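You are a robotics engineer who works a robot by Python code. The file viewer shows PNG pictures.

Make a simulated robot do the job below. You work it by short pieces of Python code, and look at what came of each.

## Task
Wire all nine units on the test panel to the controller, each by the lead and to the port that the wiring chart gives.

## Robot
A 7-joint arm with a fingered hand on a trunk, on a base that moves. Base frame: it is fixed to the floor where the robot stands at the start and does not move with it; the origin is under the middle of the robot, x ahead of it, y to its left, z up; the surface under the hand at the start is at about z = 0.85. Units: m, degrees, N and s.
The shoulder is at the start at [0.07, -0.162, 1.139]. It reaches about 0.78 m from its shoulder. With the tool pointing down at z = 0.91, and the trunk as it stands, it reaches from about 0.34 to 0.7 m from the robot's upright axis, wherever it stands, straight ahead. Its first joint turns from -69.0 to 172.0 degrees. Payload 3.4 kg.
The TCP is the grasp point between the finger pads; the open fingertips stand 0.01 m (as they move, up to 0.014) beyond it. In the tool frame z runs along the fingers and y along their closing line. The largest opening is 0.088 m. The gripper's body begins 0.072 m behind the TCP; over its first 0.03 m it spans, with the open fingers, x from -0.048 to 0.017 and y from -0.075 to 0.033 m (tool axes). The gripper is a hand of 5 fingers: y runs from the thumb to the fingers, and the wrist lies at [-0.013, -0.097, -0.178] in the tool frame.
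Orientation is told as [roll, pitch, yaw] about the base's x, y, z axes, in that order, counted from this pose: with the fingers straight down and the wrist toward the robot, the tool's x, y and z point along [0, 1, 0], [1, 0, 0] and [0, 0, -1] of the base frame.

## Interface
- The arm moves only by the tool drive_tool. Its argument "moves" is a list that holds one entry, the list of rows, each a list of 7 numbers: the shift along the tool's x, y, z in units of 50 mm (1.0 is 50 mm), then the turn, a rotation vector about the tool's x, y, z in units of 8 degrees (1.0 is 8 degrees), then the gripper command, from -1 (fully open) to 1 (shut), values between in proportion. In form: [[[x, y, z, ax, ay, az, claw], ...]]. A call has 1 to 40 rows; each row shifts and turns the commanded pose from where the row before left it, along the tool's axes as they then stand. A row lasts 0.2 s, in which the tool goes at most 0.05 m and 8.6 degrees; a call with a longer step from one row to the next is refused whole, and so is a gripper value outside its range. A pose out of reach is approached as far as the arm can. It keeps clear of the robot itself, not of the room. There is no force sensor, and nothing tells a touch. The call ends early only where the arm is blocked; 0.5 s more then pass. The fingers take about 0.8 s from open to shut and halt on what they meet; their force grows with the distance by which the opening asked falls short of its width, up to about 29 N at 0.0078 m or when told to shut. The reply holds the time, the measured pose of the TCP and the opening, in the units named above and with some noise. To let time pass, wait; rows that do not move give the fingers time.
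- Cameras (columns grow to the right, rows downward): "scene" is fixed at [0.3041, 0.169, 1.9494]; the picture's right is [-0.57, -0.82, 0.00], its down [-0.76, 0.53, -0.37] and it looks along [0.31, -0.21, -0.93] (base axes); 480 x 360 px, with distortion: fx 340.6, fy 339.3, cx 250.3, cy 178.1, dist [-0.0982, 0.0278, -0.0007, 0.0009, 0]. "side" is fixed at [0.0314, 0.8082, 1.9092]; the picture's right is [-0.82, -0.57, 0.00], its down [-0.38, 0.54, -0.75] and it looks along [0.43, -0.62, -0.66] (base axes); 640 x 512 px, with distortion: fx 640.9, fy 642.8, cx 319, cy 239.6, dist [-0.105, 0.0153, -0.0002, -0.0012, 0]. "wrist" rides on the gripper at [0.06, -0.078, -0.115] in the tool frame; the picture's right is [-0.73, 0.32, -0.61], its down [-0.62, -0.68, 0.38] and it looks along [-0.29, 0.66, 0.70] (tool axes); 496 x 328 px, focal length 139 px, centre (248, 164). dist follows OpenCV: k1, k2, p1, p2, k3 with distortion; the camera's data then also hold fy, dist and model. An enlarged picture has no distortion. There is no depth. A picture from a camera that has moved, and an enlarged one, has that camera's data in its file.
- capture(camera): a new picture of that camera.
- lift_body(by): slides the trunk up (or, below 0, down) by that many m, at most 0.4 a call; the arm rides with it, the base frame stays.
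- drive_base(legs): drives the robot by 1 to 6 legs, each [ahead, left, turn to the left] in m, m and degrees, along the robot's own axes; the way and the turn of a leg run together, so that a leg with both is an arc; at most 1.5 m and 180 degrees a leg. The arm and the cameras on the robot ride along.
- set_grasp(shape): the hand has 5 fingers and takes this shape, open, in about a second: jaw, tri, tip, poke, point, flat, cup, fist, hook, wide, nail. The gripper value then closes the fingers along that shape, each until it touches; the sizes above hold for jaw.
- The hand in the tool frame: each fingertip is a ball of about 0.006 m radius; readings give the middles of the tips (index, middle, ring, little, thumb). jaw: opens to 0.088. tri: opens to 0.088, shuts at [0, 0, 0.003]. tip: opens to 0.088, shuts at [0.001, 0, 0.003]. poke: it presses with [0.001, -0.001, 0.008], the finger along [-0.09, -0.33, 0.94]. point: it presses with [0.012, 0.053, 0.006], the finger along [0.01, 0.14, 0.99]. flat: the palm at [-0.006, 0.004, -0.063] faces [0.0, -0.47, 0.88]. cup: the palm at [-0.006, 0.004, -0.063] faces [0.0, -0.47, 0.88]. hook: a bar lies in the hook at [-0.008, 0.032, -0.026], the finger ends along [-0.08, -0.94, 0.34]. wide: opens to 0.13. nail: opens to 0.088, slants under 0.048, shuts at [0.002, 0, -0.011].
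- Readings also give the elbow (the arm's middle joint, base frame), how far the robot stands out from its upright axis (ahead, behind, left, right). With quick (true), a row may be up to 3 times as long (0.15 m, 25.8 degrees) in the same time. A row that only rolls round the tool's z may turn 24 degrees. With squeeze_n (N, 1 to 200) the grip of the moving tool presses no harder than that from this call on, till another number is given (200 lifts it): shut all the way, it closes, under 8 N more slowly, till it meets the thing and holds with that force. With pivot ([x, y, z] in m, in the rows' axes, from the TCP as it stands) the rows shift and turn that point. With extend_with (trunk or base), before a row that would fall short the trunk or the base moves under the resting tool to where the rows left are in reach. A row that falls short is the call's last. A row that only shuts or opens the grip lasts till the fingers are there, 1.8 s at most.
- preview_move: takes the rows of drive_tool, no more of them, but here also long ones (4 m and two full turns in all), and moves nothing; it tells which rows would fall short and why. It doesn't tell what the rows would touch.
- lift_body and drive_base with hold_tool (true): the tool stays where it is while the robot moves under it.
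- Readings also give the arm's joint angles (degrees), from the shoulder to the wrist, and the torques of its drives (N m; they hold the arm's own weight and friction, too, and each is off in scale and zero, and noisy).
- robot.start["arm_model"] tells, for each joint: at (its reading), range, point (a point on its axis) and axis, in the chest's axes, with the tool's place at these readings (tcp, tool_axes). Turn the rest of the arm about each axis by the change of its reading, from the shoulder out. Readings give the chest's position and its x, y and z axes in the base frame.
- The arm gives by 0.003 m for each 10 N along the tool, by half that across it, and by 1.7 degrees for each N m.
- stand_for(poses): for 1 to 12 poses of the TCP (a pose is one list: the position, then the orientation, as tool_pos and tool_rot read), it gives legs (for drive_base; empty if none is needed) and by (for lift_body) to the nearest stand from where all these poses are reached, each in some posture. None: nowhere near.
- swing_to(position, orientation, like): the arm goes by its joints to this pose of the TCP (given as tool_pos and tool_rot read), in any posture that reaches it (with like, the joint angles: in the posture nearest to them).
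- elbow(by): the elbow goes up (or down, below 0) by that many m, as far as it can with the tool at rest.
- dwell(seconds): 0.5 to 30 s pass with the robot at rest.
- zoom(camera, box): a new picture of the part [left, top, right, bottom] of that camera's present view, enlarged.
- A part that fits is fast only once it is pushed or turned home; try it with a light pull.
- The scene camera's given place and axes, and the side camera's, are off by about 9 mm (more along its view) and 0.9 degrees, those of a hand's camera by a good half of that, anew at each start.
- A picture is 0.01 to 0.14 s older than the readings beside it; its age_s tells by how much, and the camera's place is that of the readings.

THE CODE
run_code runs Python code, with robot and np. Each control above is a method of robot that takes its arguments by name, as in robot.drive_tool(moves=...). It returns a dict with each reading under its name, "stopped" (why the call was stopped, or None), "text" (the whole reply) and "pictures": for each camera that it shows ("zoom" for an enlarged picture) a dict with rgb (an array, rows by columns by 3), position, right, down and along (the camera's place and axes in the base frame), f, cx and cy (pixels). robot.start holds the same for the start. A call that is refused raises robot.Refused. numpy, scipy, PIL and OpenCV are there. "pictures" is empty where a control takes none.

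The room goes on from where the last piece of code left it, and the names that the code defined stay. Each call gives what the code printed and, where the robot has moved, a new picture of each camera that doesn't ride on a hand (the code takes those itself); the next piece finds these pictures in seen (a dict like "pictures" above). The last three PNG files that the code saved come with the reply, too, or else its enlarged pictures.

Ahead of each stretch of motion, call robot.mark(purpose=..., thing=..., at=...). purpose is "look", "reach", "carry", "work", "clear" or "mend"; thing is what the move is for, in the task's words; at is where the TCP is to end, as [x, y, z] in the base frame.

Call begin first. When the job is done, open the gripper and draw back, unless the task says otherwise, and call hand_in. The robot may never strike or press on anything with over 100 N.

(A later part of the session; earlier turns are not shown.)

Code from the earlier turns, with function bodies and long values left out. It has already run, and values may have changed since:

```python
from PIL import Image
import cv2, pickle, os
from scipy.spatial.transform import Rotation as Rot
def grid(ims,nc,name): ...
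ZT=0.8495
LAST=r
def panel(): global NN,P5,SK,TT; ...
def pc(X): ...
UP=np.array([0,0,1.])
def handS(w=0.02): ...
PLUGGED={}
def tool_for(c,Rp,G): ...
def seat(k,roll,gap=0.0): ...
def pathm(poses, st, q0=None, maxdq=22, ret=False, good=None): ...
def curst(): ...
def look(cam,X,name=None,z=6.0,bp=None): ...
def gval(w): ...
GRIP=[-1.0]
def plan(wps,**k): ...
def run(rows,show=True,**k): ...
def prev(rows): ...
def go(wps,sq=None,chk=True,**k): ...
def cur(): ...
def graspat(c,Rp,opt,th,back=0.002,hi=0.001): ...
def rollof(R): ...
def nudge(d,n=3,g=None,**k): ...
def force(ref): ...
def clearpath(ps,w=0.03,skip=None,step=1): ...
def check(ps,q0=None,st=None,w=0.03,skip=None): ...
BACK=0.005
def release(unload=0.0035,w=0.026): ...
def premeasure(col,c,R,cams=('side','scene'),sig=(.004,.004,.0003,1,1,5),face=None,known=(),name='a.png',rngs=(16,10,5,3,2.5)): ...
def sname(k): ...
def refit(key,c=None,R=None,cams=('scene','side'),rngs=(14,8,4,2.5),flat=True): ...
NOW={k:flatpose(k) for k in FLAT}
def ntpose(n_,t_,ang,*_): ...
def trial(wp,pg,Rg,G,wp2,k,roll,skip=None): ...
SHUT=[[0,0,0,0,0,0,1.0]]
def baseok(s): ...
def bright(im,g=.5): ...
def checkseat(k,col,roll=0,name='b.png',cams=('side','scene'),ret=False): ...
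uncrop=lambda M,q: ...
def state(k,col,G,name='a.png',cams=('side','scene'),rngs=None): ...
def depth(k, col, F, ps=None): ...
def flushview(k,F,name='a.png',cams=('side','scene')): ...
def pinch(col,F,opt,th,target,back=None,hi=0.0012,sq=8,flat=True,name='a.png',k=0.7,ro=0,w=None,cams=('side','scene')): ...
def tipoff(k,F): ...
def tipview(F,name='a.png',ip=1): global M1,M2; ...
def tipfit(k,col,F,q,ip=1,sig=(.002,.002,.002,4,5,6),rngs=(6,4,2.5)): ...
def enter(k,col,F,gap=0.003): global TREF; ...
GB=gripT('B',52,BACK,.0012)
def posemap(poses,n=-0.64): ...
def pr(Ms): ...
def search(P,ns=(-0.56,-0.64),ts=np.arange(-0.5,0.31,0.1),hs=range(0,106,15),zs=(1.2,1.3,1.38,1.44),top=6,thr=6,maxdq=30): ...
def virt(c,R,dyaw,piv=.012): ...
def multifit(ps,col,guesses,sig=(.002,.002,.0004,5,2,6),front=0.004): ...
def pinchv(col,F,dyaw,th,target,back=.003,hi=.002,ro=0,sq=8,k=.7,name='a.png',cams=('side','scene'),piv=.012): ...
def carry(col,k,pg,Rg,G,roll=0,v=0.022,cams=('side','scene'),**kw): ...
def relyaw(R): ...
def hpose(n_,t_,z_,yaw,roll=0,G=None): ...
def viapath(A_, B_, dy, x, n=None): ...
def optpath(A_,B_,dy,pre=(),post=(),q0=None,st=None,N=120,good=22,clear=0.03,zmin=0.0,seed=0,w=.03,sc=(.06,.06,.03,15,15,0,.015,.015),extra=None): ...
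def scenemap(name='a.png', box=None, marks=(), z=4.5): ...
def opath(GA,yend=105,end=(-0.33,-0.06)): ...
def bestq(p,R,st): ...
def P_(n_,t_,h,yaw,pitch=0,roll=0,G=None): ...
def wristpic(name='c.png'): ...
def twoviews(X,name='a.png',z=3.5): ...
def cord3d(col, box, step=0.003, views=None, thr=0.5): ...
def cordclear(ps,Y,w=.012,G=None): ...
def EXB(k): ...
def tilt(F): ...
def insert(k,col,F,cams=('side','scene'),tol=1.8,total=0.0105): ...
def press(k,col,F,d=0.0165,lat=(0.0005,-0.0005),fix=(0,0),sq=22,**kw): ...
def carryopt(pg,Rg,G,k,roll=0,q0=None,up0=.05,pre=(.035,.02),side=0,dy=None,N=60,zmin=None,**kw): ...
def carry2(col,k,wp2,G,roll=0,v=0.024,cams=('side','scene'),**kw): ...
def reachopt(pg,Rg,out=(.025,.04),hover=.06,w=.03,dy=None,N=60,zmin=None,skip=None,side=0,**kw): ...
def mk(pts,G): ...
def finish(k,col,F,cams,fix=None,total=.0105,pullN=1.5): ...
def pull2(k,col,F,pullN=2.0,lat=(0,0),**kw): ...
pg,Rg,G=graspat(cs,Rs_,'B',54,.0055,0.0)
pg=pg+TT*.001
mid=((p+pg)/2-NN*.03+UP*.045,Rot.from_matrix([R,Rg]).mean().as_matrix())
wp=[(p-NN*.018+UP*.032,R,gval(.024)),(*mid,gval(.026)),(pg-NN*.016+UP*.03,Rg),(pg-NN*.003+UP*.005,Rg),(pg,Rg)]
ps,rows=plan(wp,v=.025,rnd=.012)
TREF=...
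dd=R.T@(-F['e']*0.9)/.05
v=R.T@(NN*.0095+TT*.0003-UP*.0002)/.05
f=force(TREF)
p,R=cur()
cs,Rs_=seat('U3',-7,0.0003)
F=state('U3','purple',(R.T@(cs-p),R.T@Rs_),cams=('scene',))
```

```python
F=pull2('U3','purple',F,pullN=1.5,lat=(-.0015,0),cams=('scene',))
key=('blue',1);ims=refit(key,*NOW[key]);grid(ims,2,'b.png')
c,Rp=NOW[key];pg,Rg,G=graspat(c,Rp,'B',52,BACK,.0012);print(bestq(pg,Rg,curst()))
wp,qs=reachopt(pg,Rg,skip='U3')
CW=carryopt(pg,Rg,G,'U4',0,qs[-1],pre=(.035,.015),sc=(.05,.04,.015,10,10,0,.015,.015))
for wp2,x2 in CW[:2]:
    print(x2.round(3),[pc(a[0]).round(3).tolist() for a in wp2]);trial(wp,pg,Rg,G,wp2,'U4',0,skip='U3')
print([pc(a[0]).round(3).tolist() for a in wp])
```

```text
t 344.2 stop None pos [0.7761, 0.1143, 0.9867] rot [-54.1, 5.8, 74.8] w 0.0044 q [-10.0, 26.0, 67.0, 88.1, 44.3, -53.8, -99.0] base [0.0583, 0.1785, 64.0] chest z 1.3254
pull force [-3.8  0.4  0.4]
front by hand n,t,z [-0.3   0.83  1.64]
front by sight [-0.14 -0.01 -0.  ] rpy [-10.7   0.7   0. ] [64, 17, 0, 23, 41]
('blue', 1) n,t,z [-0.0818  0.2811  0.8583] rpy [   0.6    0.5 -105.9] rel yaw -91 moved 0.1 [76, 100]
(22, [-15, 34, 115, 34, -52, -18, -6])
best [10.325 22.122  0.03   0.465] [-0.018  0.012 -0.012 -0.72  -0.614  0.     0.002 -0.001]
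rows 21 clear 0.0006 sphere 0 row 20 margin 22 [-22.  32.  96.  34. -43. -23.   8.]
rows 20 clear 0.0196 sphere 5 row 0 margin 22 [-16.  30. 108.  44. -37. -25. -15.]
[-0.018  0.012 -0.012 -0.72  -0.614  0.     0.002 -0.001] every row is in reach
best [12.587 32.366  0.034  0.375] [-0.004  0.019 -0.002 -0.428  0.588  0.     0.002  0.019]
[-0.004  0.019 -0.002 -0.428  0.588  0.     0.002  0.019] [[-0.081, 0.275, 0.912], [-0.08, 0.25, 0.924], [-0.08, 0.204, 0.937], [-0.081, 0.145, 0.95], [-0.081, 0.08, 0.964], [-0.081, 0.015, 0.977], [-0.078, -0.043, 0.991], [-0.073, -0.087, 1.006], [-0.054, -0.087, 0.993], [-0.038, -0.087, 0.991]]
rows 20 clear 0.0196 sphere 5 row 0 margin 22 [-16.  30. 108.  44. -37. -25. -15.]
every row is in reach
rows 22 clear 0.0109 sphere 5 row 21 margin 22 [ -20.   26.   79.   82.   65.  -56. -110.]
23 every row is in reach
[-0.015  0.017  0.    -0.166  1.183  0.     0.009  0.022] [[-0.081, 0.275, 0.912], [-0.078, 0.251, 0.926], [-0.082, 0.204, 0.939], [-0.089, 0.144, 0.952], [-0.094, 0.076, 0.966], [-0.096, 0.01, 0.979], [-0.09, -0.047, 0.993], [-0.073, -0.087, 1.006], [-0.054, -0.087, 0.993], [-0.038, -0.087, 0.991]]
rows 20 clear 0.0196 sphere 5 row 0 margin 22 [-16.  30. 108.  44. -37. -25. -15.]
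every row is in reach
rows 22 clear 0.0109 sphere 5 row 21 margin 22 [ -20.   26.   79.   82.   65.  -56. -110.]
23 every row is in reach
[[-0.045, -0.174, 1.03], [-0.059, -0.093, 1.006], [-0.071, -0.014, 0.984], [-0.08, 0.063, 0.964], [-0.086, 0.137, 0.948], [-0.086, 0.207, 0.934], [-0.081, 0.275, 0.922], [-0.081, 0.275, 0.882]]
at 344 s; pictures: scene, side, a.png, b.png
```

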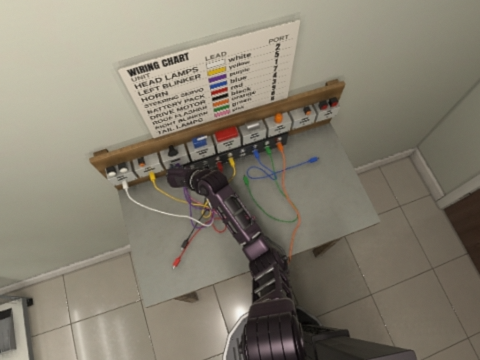

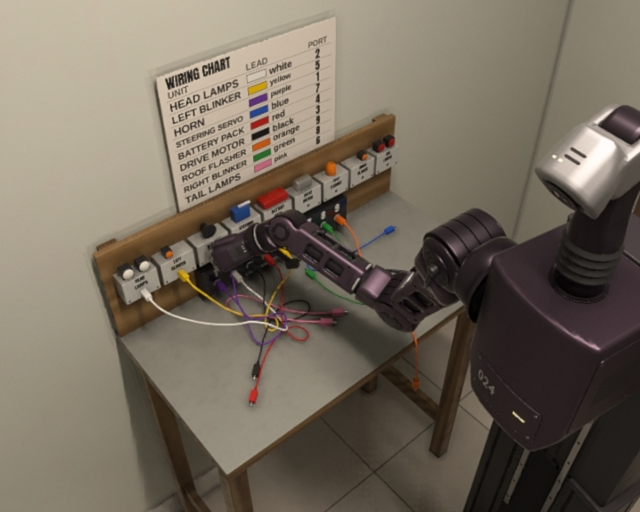

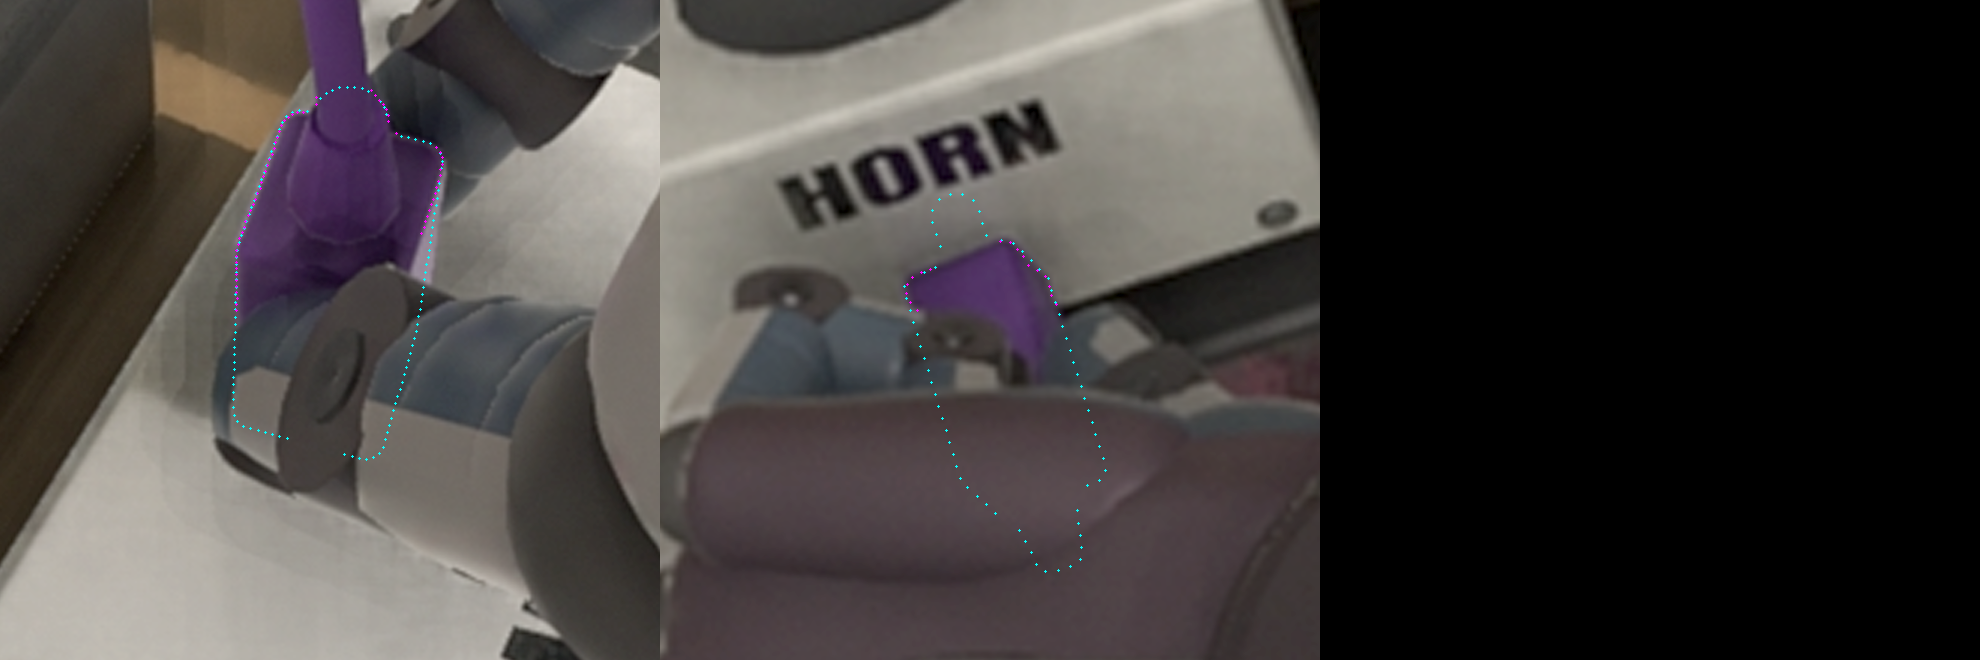

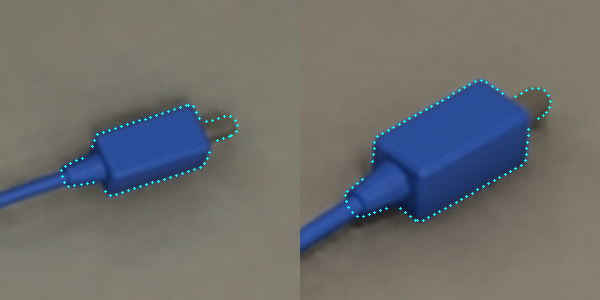

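```python
X=ntpose(-0.15,-0.11,0)[0]+UP*.005
p1=look('side',X,z=6);Image.fromarray(bright(cv2.resize(p1['rgb'],None,fx=2.4,fy=2.4,interpolation=cv2.INTER_CUBIC),.6)).save('a.png')
p2=look('scene',X,z=6);Image.fromarray(bright(cv2.resize(p2['rgb'],None,fx=2.6,fy=2.6,interpolation=cv2.INTER_CUBIC),.6)).save('b.png')
wristpic('c.png')
```

```text
at 344 s; pictures: a.png, b.png, c.png
```

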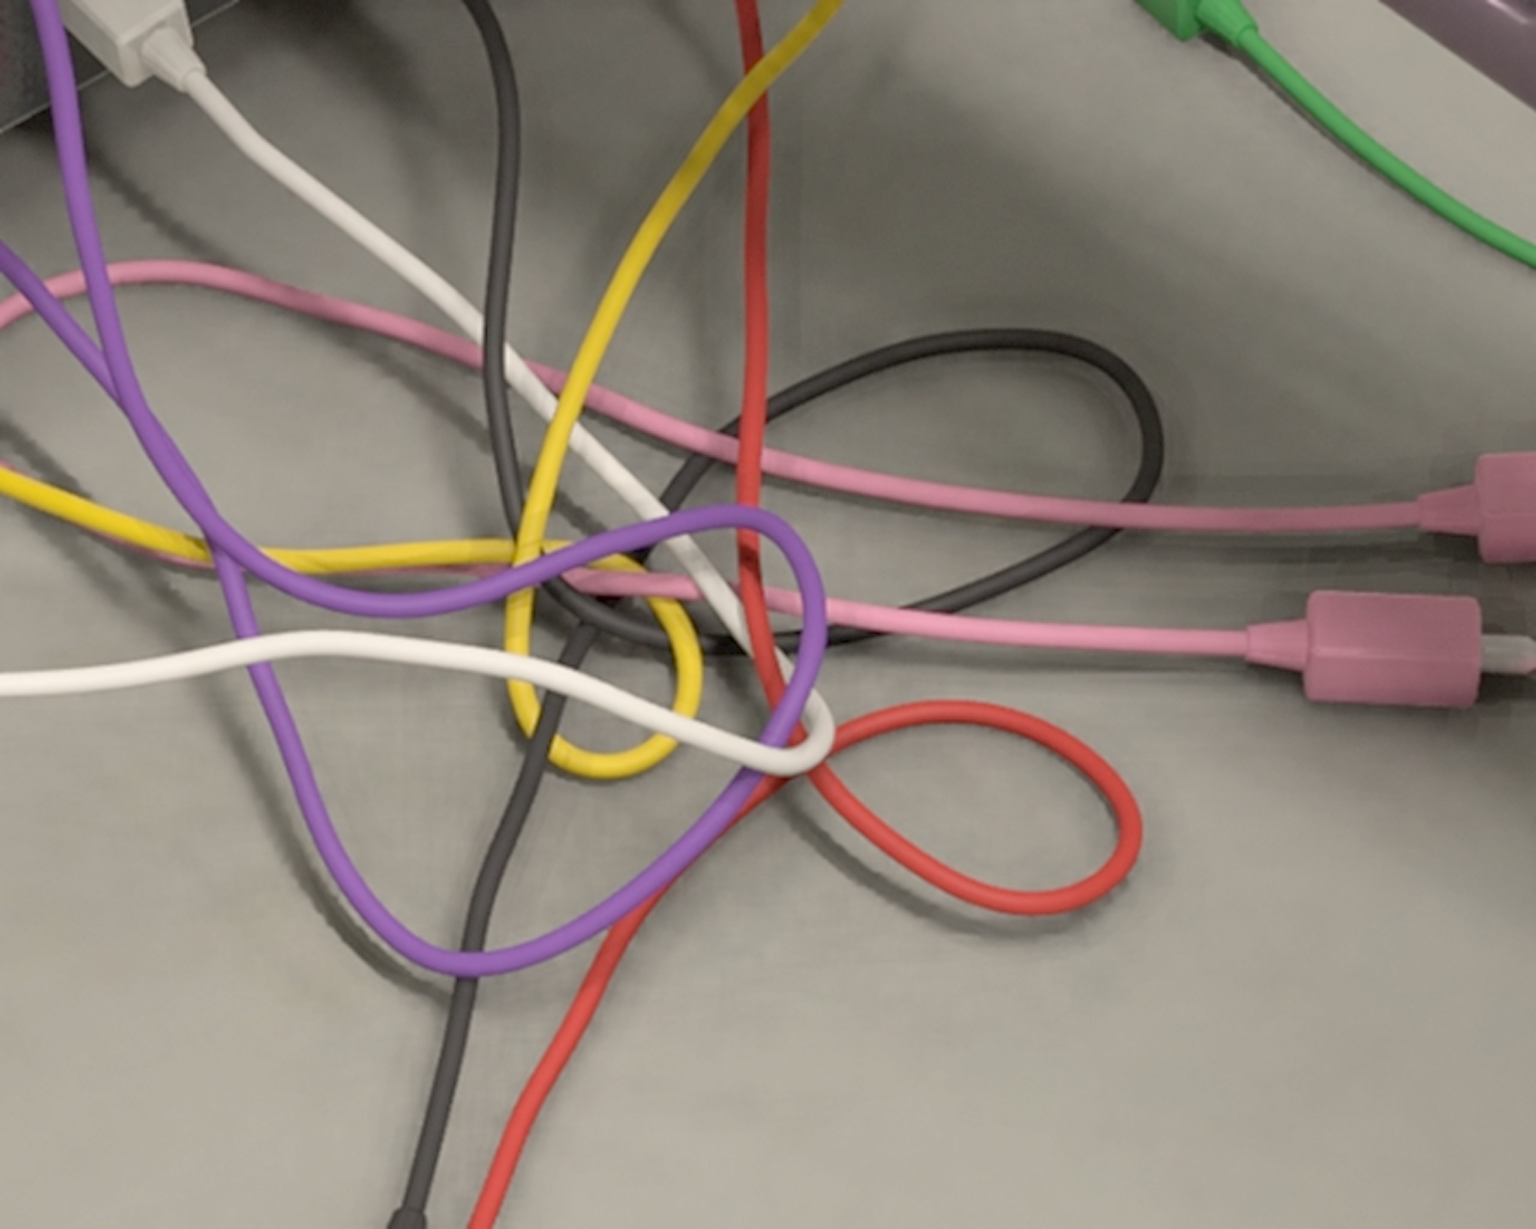

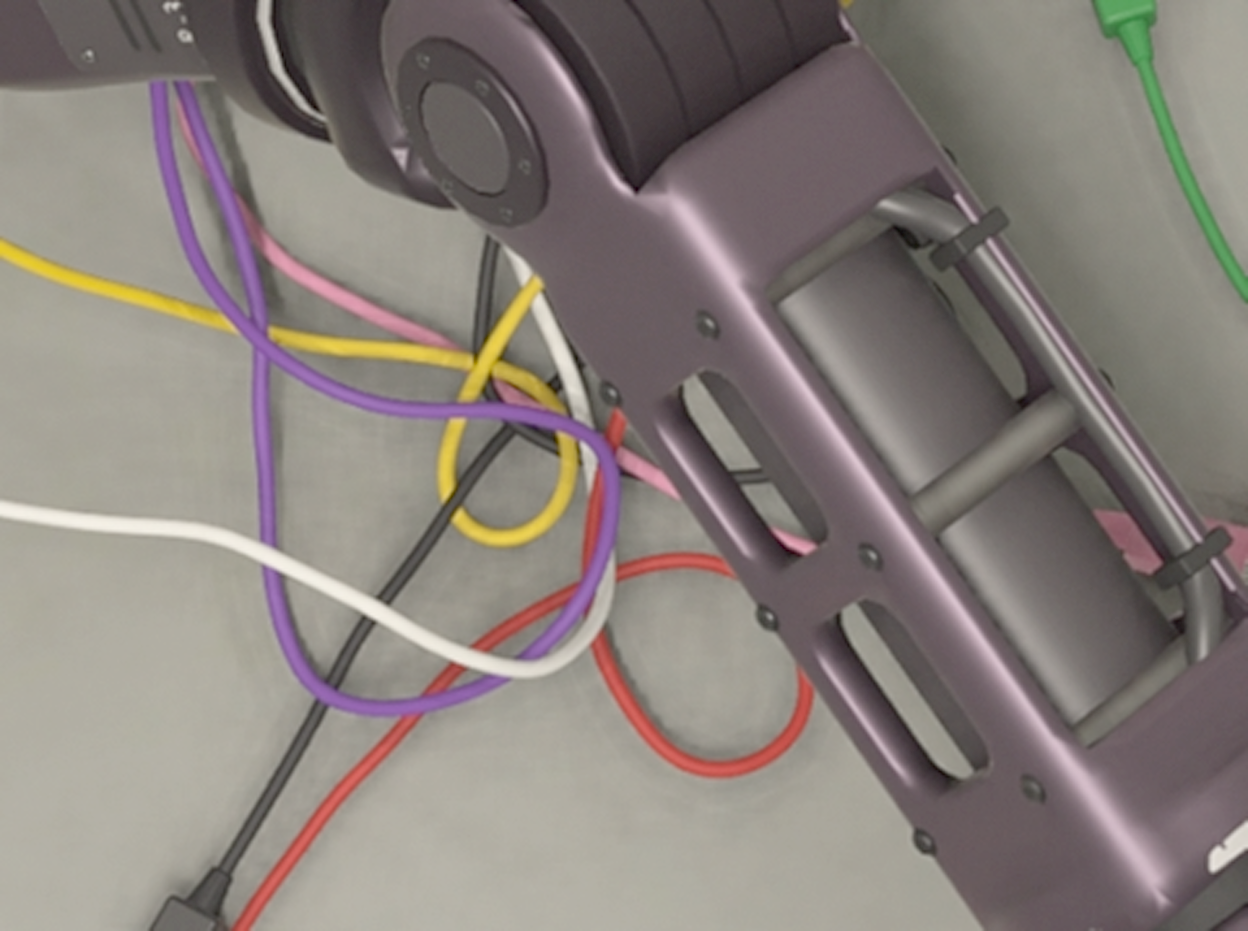

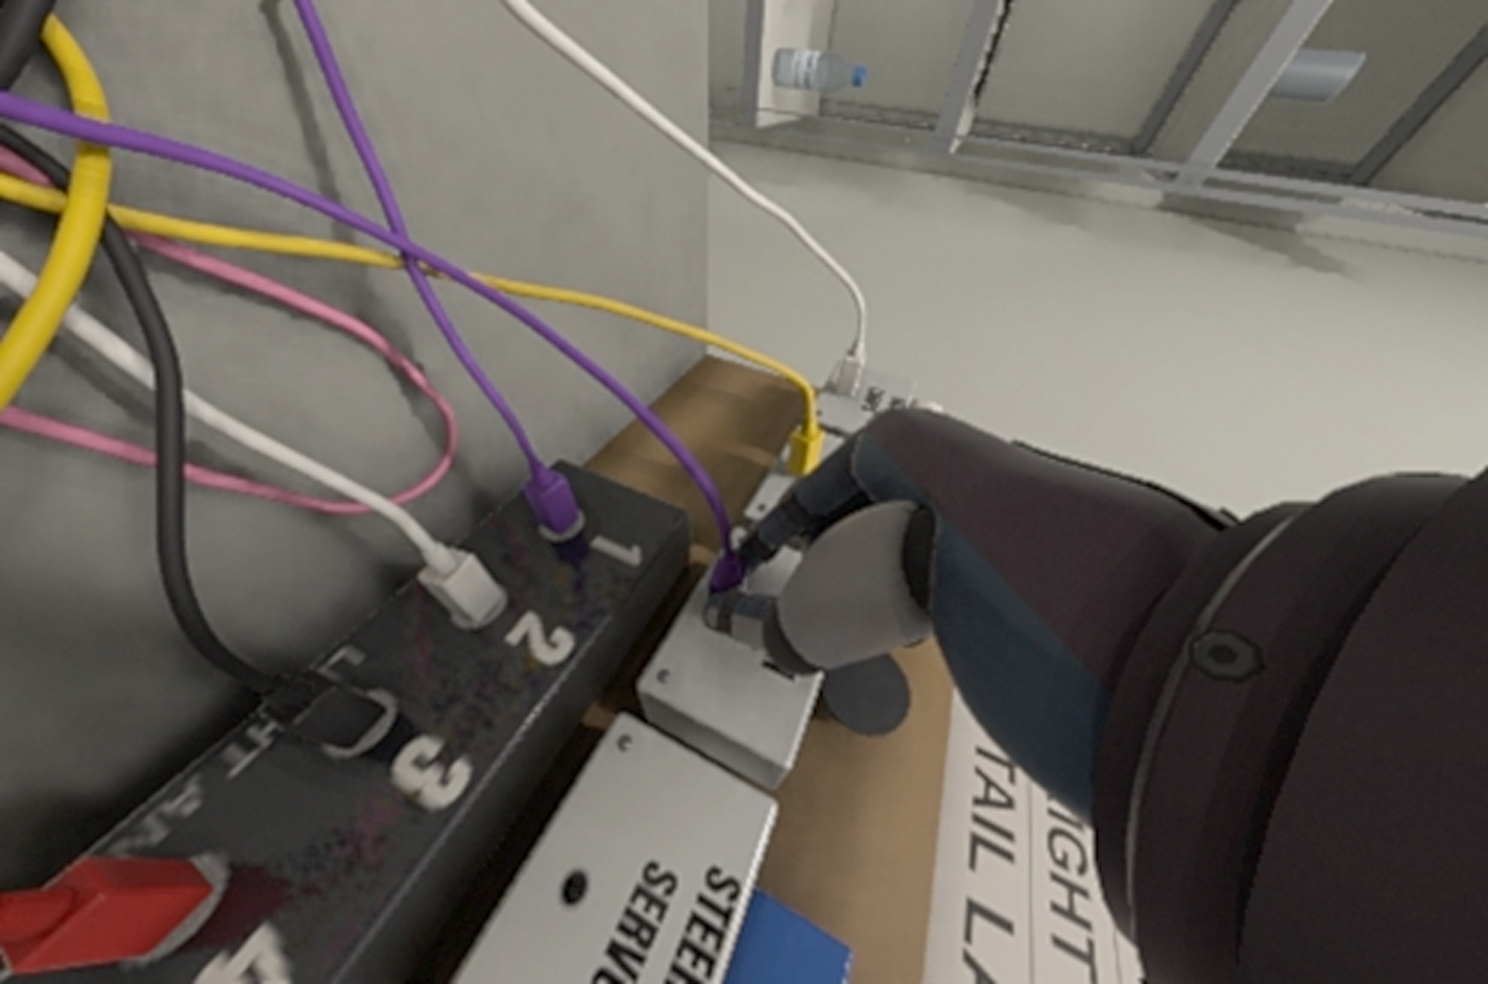

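```python
ims=refit(('pink',0),*ntpose(-0.205,0.006,-132),cams=('side',))+refit(('pink',1),*ntpose(-0.215,-0.036,-127),cams=('side',));grid(ims,2,'b.png')
X=ntpose(-0.15,-0.14,0)[0]+UP*.02;VV=[look('side',X,z=3.5),look('scene',X,z=4)]
YY={col:cord3d(col,(-0.26,-0.04,-0.34,-0.08,0.853,0.97),views=VV,step=.003) for col in ('purple','white','yellow','red')}
def cordmap(YY,name='a.png',poses=(),box=(-0.38,0.02,-0.42,0.42),w=.03):
    n0,n1,t0,t1=box;s=1500/(t1-t0);im=np.full((int((n1-n0)*s),1500,3),70,np.uint8);T=lambda q:(int((q[1]-t0)*s),int((n1-q[0])*s))
    CC=dict(purple=(170,90,220),white=(255,255,255),yellow=(255,220,0),red=(255,60,60),pink=(255,160,200),blue=(70,120,255),green=(40,200,80),orange=(255,140,30),black=(0,0,0))
    for p,R in poses:
        H=handS(w)
        for X,r in zip(p+H[:,:3]@R.T,H[:,3]):
            q=pc(X);cv2.circle(im,T(q),int(r*s),(0,255,255),1);cv2.putText(im,'%d'%((q[2]-r-ZT)*1e3),T(q),0,.4,(0,255,255))
    for col,Y in YY.items():
        Q=np.array([pc(y) for y in Y]);seen_=[]
        for q in Q:cv2.circle(im,T(q),2,CC[col],-1)
        for q in Q:
            if all(np.linalg.norm(q[:2]-a)>.03 for a in seen_):
                seen_.append(q[:2]);k=np.linalg.norm(Q[:,:2]-q[:2],axis=1)<.006;cv2.putText(im,'%d'%((np.median(Q[k,2])-ZT)*1e3),tuple(np.add(T(q),(8,-8)).tolist()),0,.5,CC[col])
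    for a in np.arange(np.ceil(n0*20)/20,n1,.05):cv2.putText(im,'%.2f'%a,(2,int((n1-a)*s)+4),0,.45,(255,255,0))
    for a in np.arange(np.ceil(t0*20)/20,t1,.05):cv2.putText(im,'|%.2f'%a,(int((a-t0)*s)-2,im.shape[0]-5),0,.45,(255,255,0))
    Image.fromarray(im).save(name)
pg0,Rg0,_=graspat(*NOW[('pink',0)],'B',52,BACK,.0012)
cordmap(YY,'a.png',[(pg0,Rg0)],box=(-0.30,0.0,-0.36,0.1))
```

```text
('pink', 0) n,t,z [-0.2072 -0.0013  0.8587] rpy [  -0.1    0.3 -140.7] rel yaw -126 moved 7.6 [97]
('pink', 1) n,t,z [-0.2127 -0.0405  0.8587] rpy [   0.    -0.5 -148.8] rel yaw -134 moved 5.0 [133]
at 344 s; pictures: b.png, a.png
```

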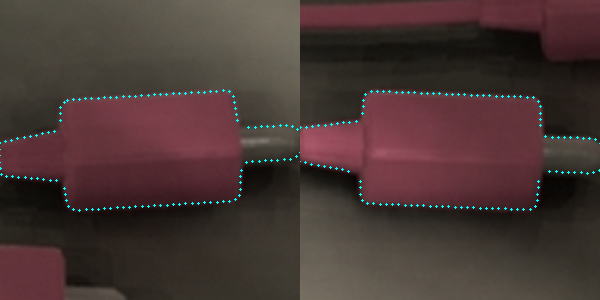

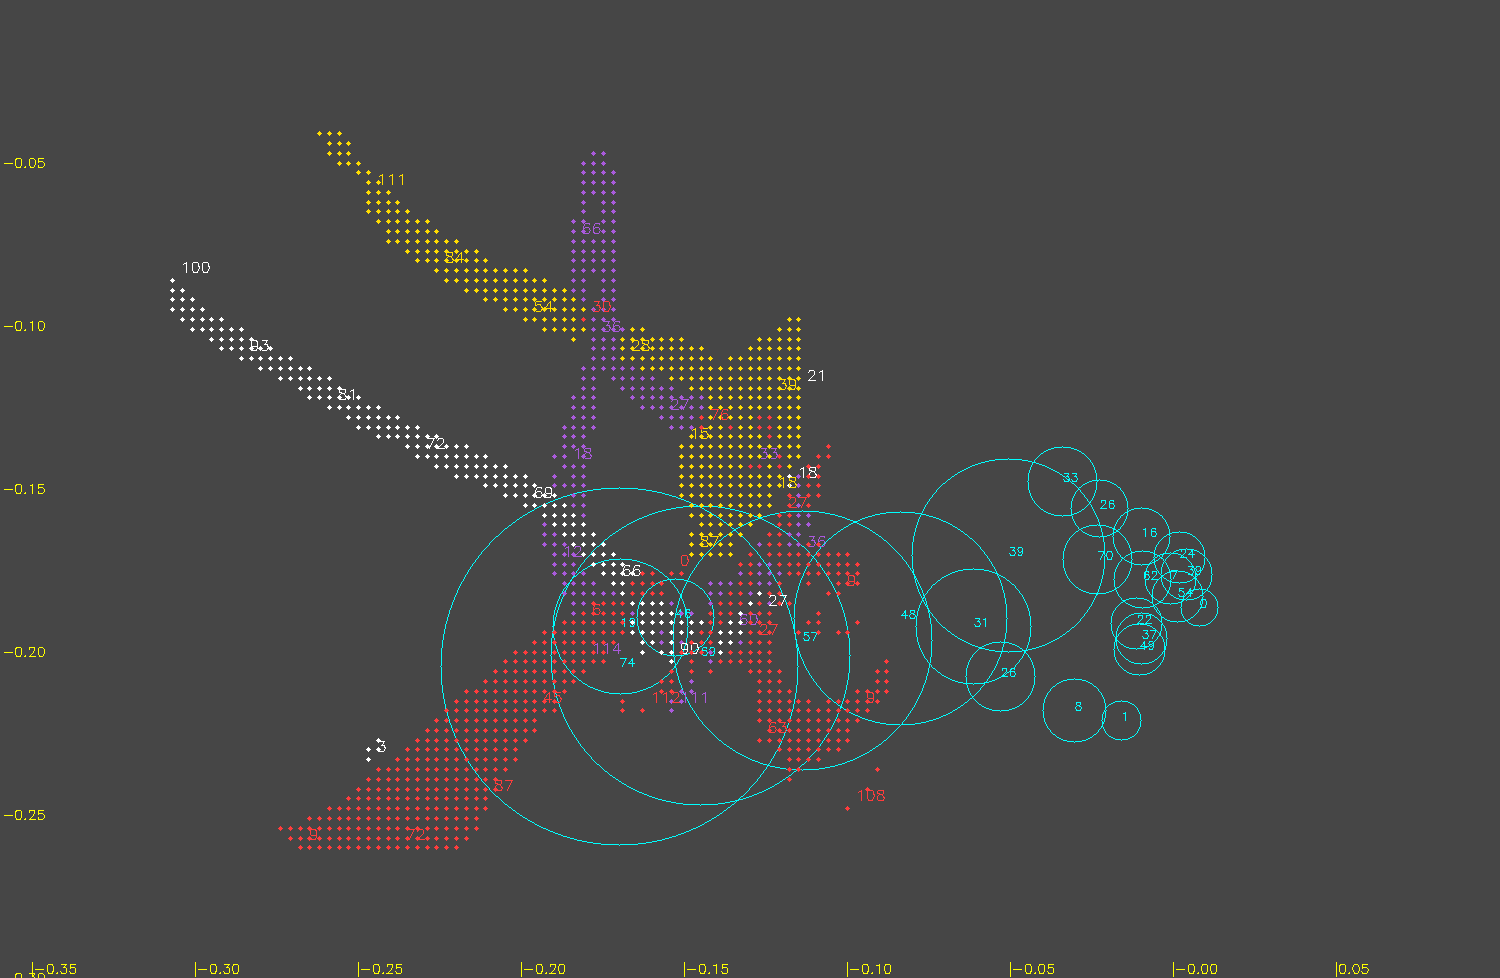

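```python
release(0.002,0.024)
robot.mark(purpose='reach',thing='free plug of the blue lead',at=[float(a) for a in pg])
if go(wp):
    F=premeasure('blue',c,Rp,cams=('scene',))
    Fc=checkseat('U3','purple',-10)
```

```text
t 350.9 stop None pos [0.6028, -0.3017, 0.8799] rot [-51.8, -0.1, -15.7] w 0.0285 q [-5.0, 34.6, 128.8, 45.6, -38.5, -18.0, -40.5] base [0.0581, 0.1786, 64.0] chest z 1.3252
err n,t,z mm [ 2.33 -3.12 -1.48] rot [ 0.14 -0.09  0.13]
cam shift [ 0.14 -0.03  0.75] sd [0.33 0.31 0.62] face [(0, None)]
plug [('wrist', 124, 0.11), ('scene', 41, 0.09)] sd [0.13 0.23 0.29 0.65 0.32 0.38]
plug moved mm [-0.4 -0.  -0. ] turned [ 0.  -0.1 -0.2]
U3 purple front [-0.02 -0.05 -0.06] rpy [-9.4  0.3  0.1] [90, 70]
at 351 s; pictures: scene, side, a.png, b.png
```

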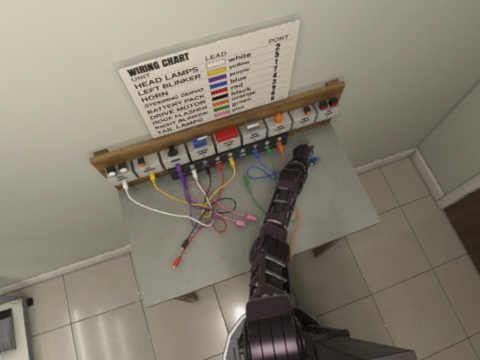

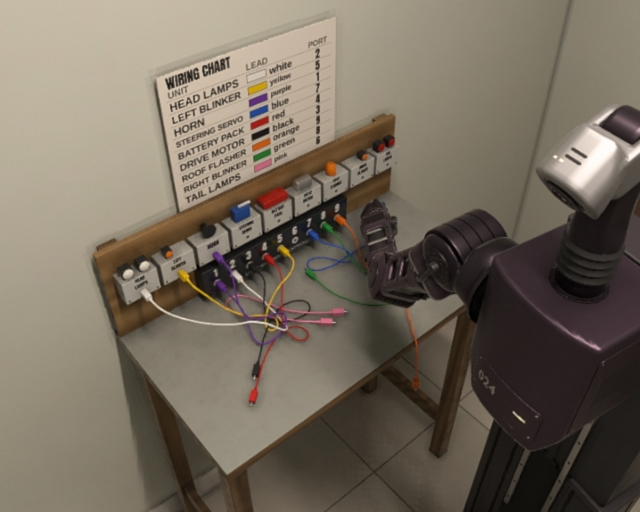

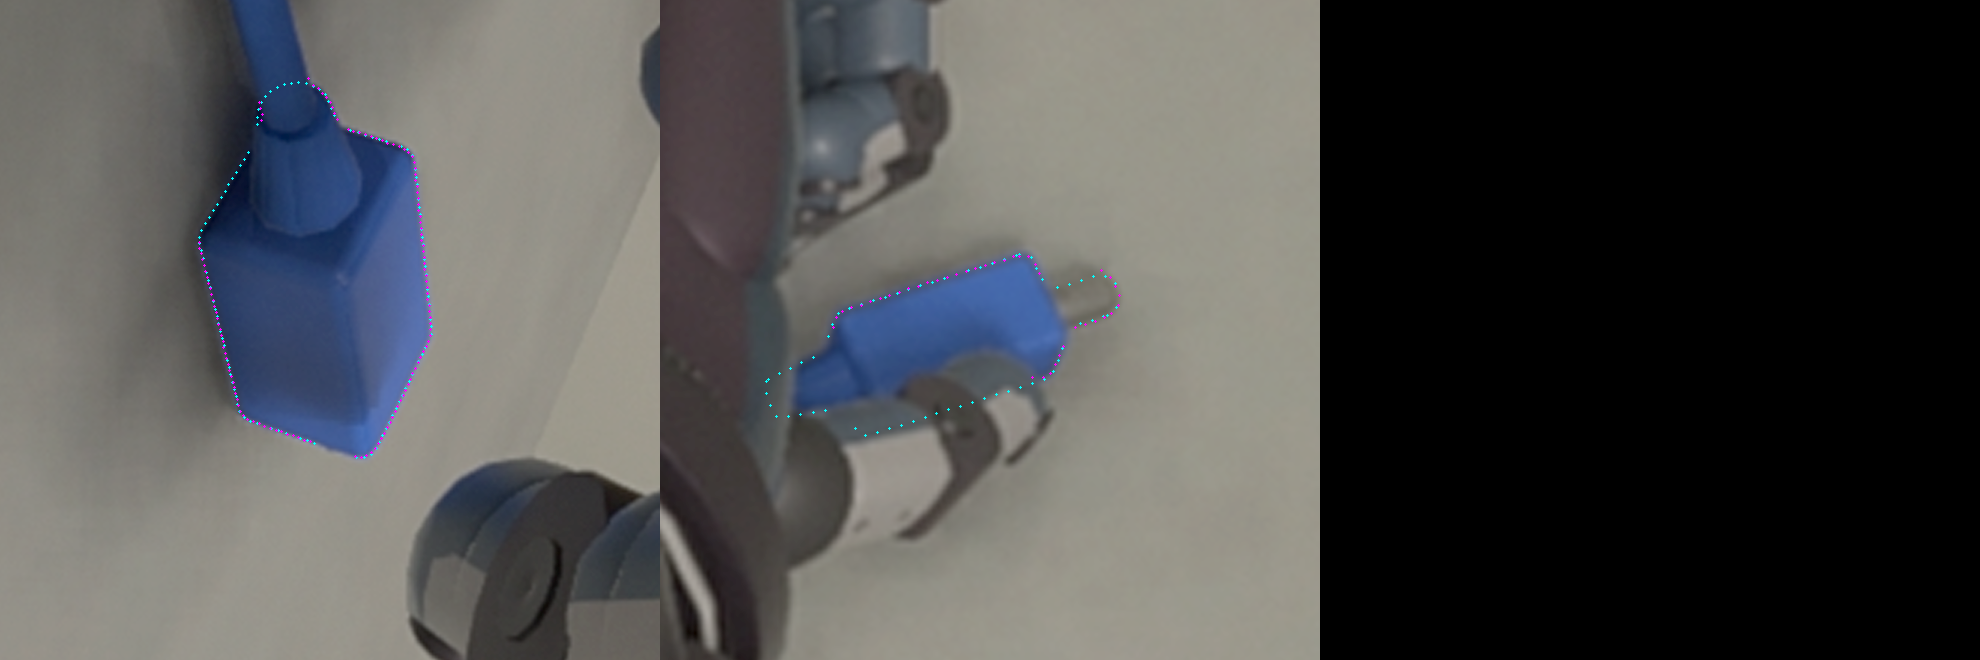

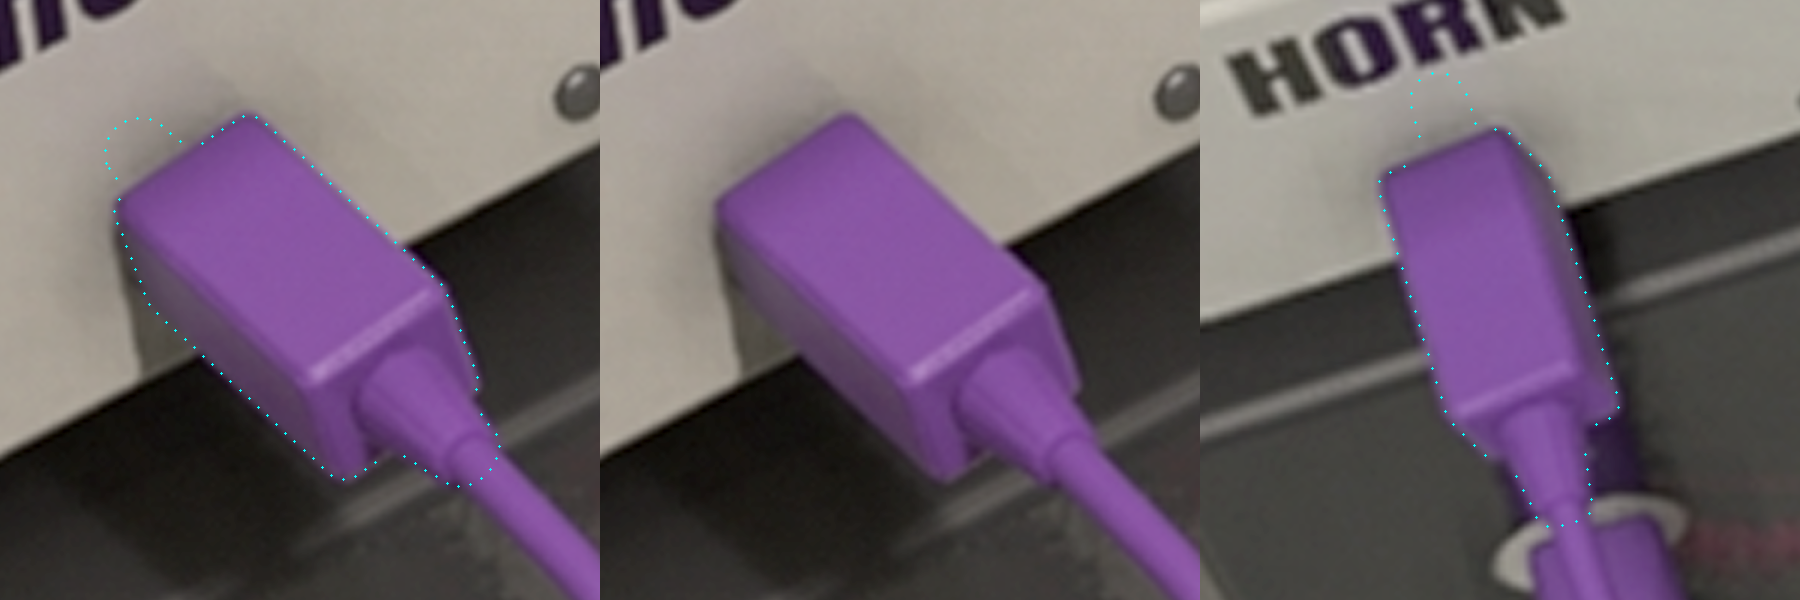

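```python
print(LAST['t'],LAST['tool_pos'],LAST['width'])
F=premeasure('blue',c,Rp,cams=('scene',),name='b.png')
pg,Rg,G,ok=pinch('blue',F,'B',54,wp[-1],cams=('scene',));print(ok)
print('vs usual',((G[0]-GB[0])@GB[1]*1e3).round(1),Rot.from_matrix(GB[1].T@G[1]).as_euler('xyz',degrees=True).round(1))
for dn in (0,.02,.04):
  for sh in (0,-12,12):
    pts=[(-0.115+dn*.3,0.245,0.935,-80),(-0.155+dn,0.16,0.965,-58+sh),(-0.16+dn,0.06,0.985,-32+sh),(-0.13+dn*.7,-0.04,1.0,-10+sh*.4),(-0.085,-0.083,1.003,0),(-0.05,-0.0858,0.990,0)]
    wa=[(pg+UP*.04,Rg)]+mk(pts,G)+[tool_for(*seat('U4',0,.019),G)]
    ps,rows=plan(wa,v=.024);m=pathm([(a,b) for a,b,g in ps],curst(),q0=np.array(LAST['joint angles']),maxdq=25)
    print(dn,sh,round(m),np.round(clearpath(ps[4:],.012),3),prev(rows)[:50])
```

```text
350.9 [0.6028, -0.3017, 0.8799] 0.0285
cam shift [ 0.17 -0.14  0.73] sd [0.33 0.31 0.63] face [(0, None)]
plug [('wrist', 122, 0.12), ('scene', 41, 0.1)] sd [0.13 0.23 0.29 0.65 0.32 0.38]
plug moved mm [-0.4 -0.  -0. ] turned [ 0.1 -0.1 -0.2]
t 354.0 stop None pos [0.6, -0.3024, 0.8599] rot [-54.1, -0.2, -16.2] w 0.0077 q [-7.5, 37.1, 132.9, 33.7, -73.1, -10.9, -8.6] base [0.0581, 0.1786, 64.0] chest z 1.324
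tips [0.0015, 0.0075, 0.0046] [0.0003, -0.0125, 0.0021]
in hand vs plan mm [ 0.7 -0.3  1.1] turned [-0.3  0.   0.6] [40, 61]
True
vs usual [ 0.6 -0.3  0.9] [-0.3  2.   0.6]
0 0 -99 [ 0.031  5.    19.   ] every row is in reach
0 -12 6 [ 0.031  5.    19.   ] every row is in reach
0 12 -99 [ 0.031  5.    19.   ] every row is in reach
0.02 0 6 [ 0.031  5.    18.   ] every row is in reach
0.02 -12 14 [ 0.031  5.    18.   ] every row is in reach
0.02 12 1 [ 0.031  5.    19.   ] every row is in reach
0.04 0 14 [ 0.031  5.    17.   ] every row is in reach
0.04 -12 23 [ 0.031  5.    18.   ] every row is in reach
0.04 12 11 [ 0.031  5.    18.   ] every row is in reach
at 354 s; pictures: scene, side, b.png, a.png
```

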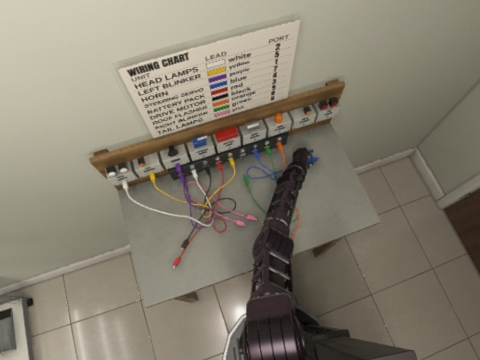

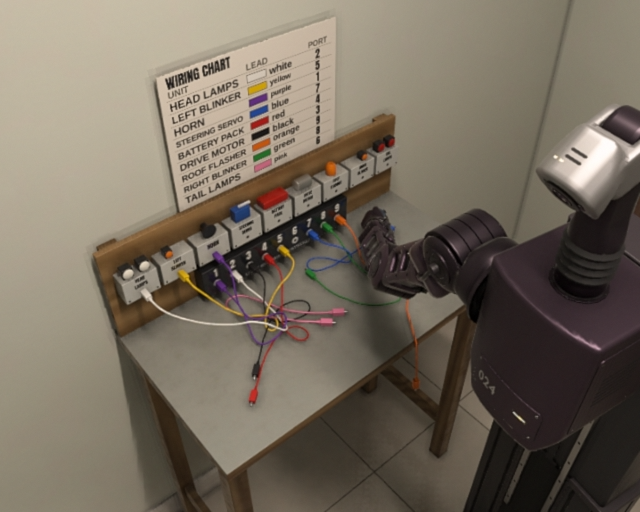

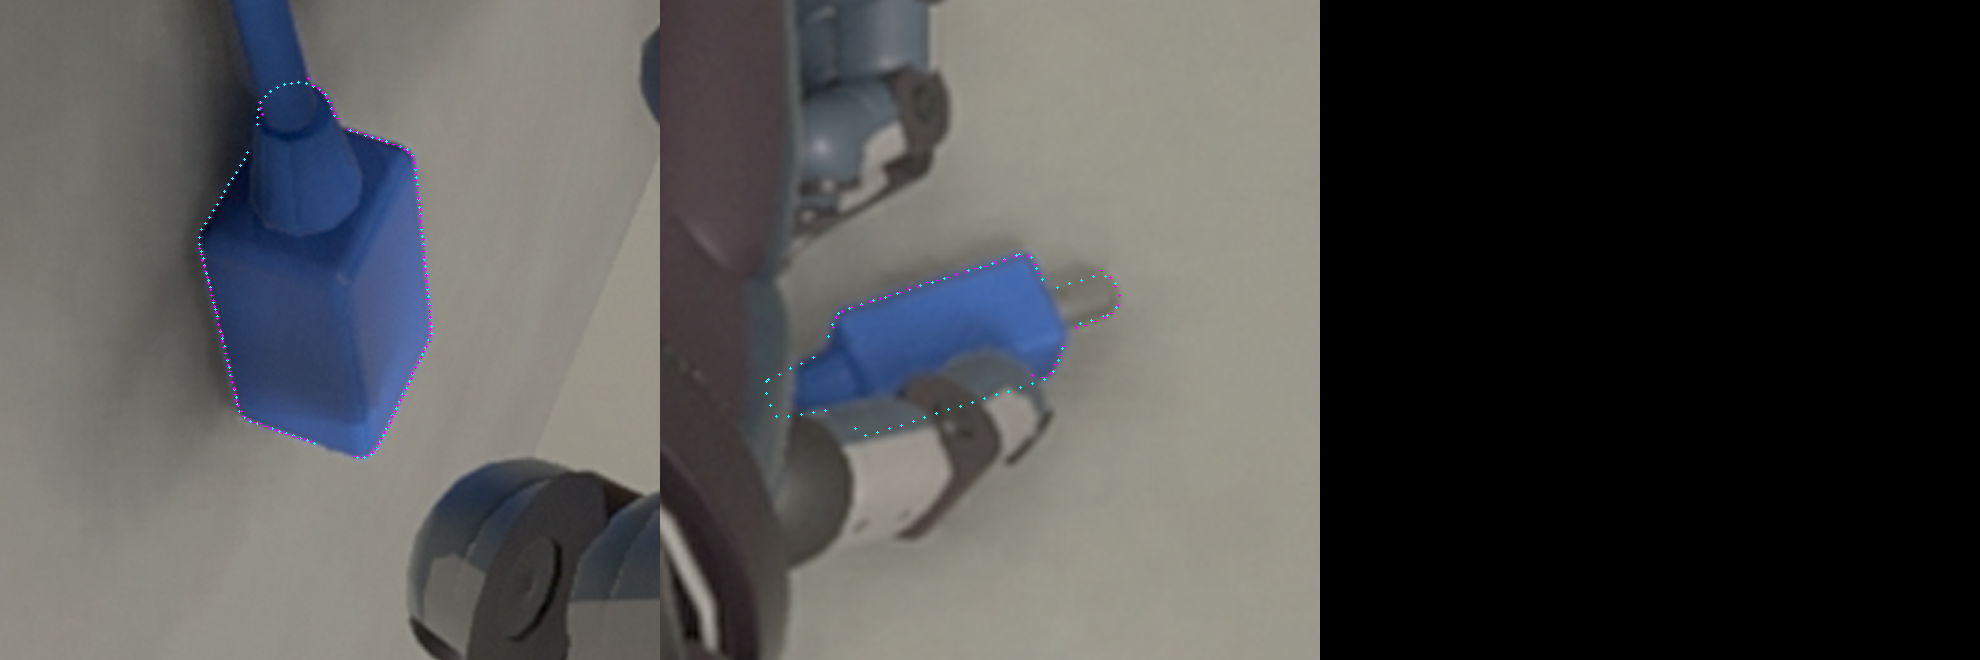

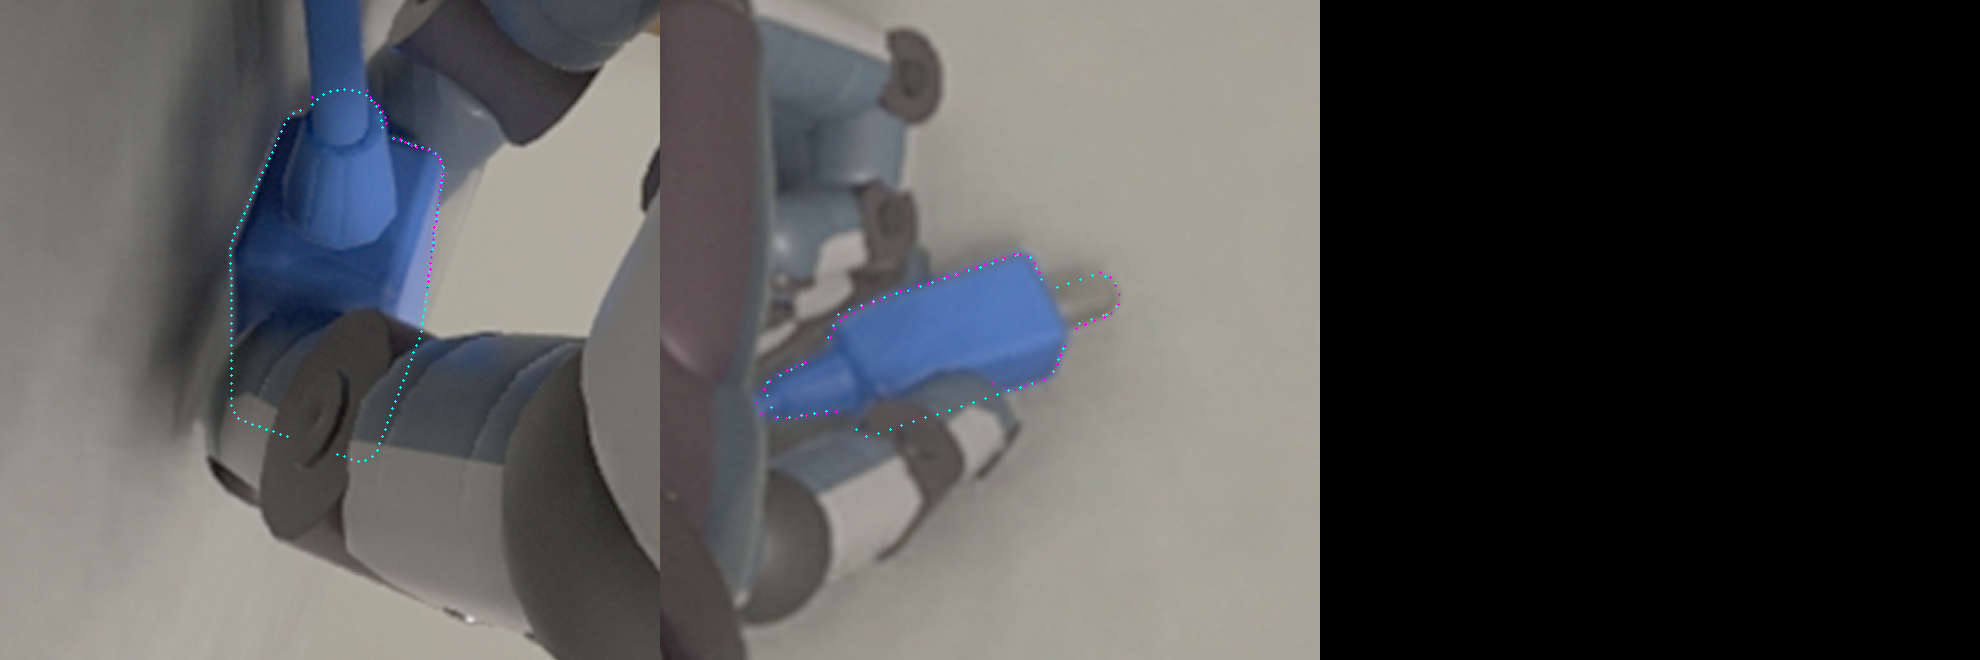

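```python
dn,sh=.025,-12
pts=[(-0.115+dn*.3,0.245,0.935,-80),(-0.155+dn,0.16,0.965,-58+sh),(-0.16+dn,0.06,0.985,-32+sh),(-0.13+dn*.7,-0.03,1.0,-10+sh*.4)]
wa=[(pg+UP*.04,Rg)]+mk(pts,G)
robot.mark(purpose='carry',thing='plug of the blue lead to %s'%sname('U4'),at=[float(a) for a in tool_for(*seat('U4',0),G)[0]])
go(wa,v=.022)
twoviews(ntpose(-0.12,0.1,0)[0]+UP*.02,'b.png',z=3.0);wristpic('c.png')
```

```text
t 359.3 stop None pos [0.641, 0.0045, 1.0] rot [-54.2, -0.1, 59.4] w 0.0077 q [-38.1, 6.5, 72.8, 113.1, 47.4, -40.8, -75.8] base [0.0581, 0.1786, 64.0] chest z 1.3247
err n,t,z mm [-2.37  0.31 -1.47] rot [-0.31 -0.04 -0.02]
at 359 s; pictures: scene, side, b.png, c.png
```

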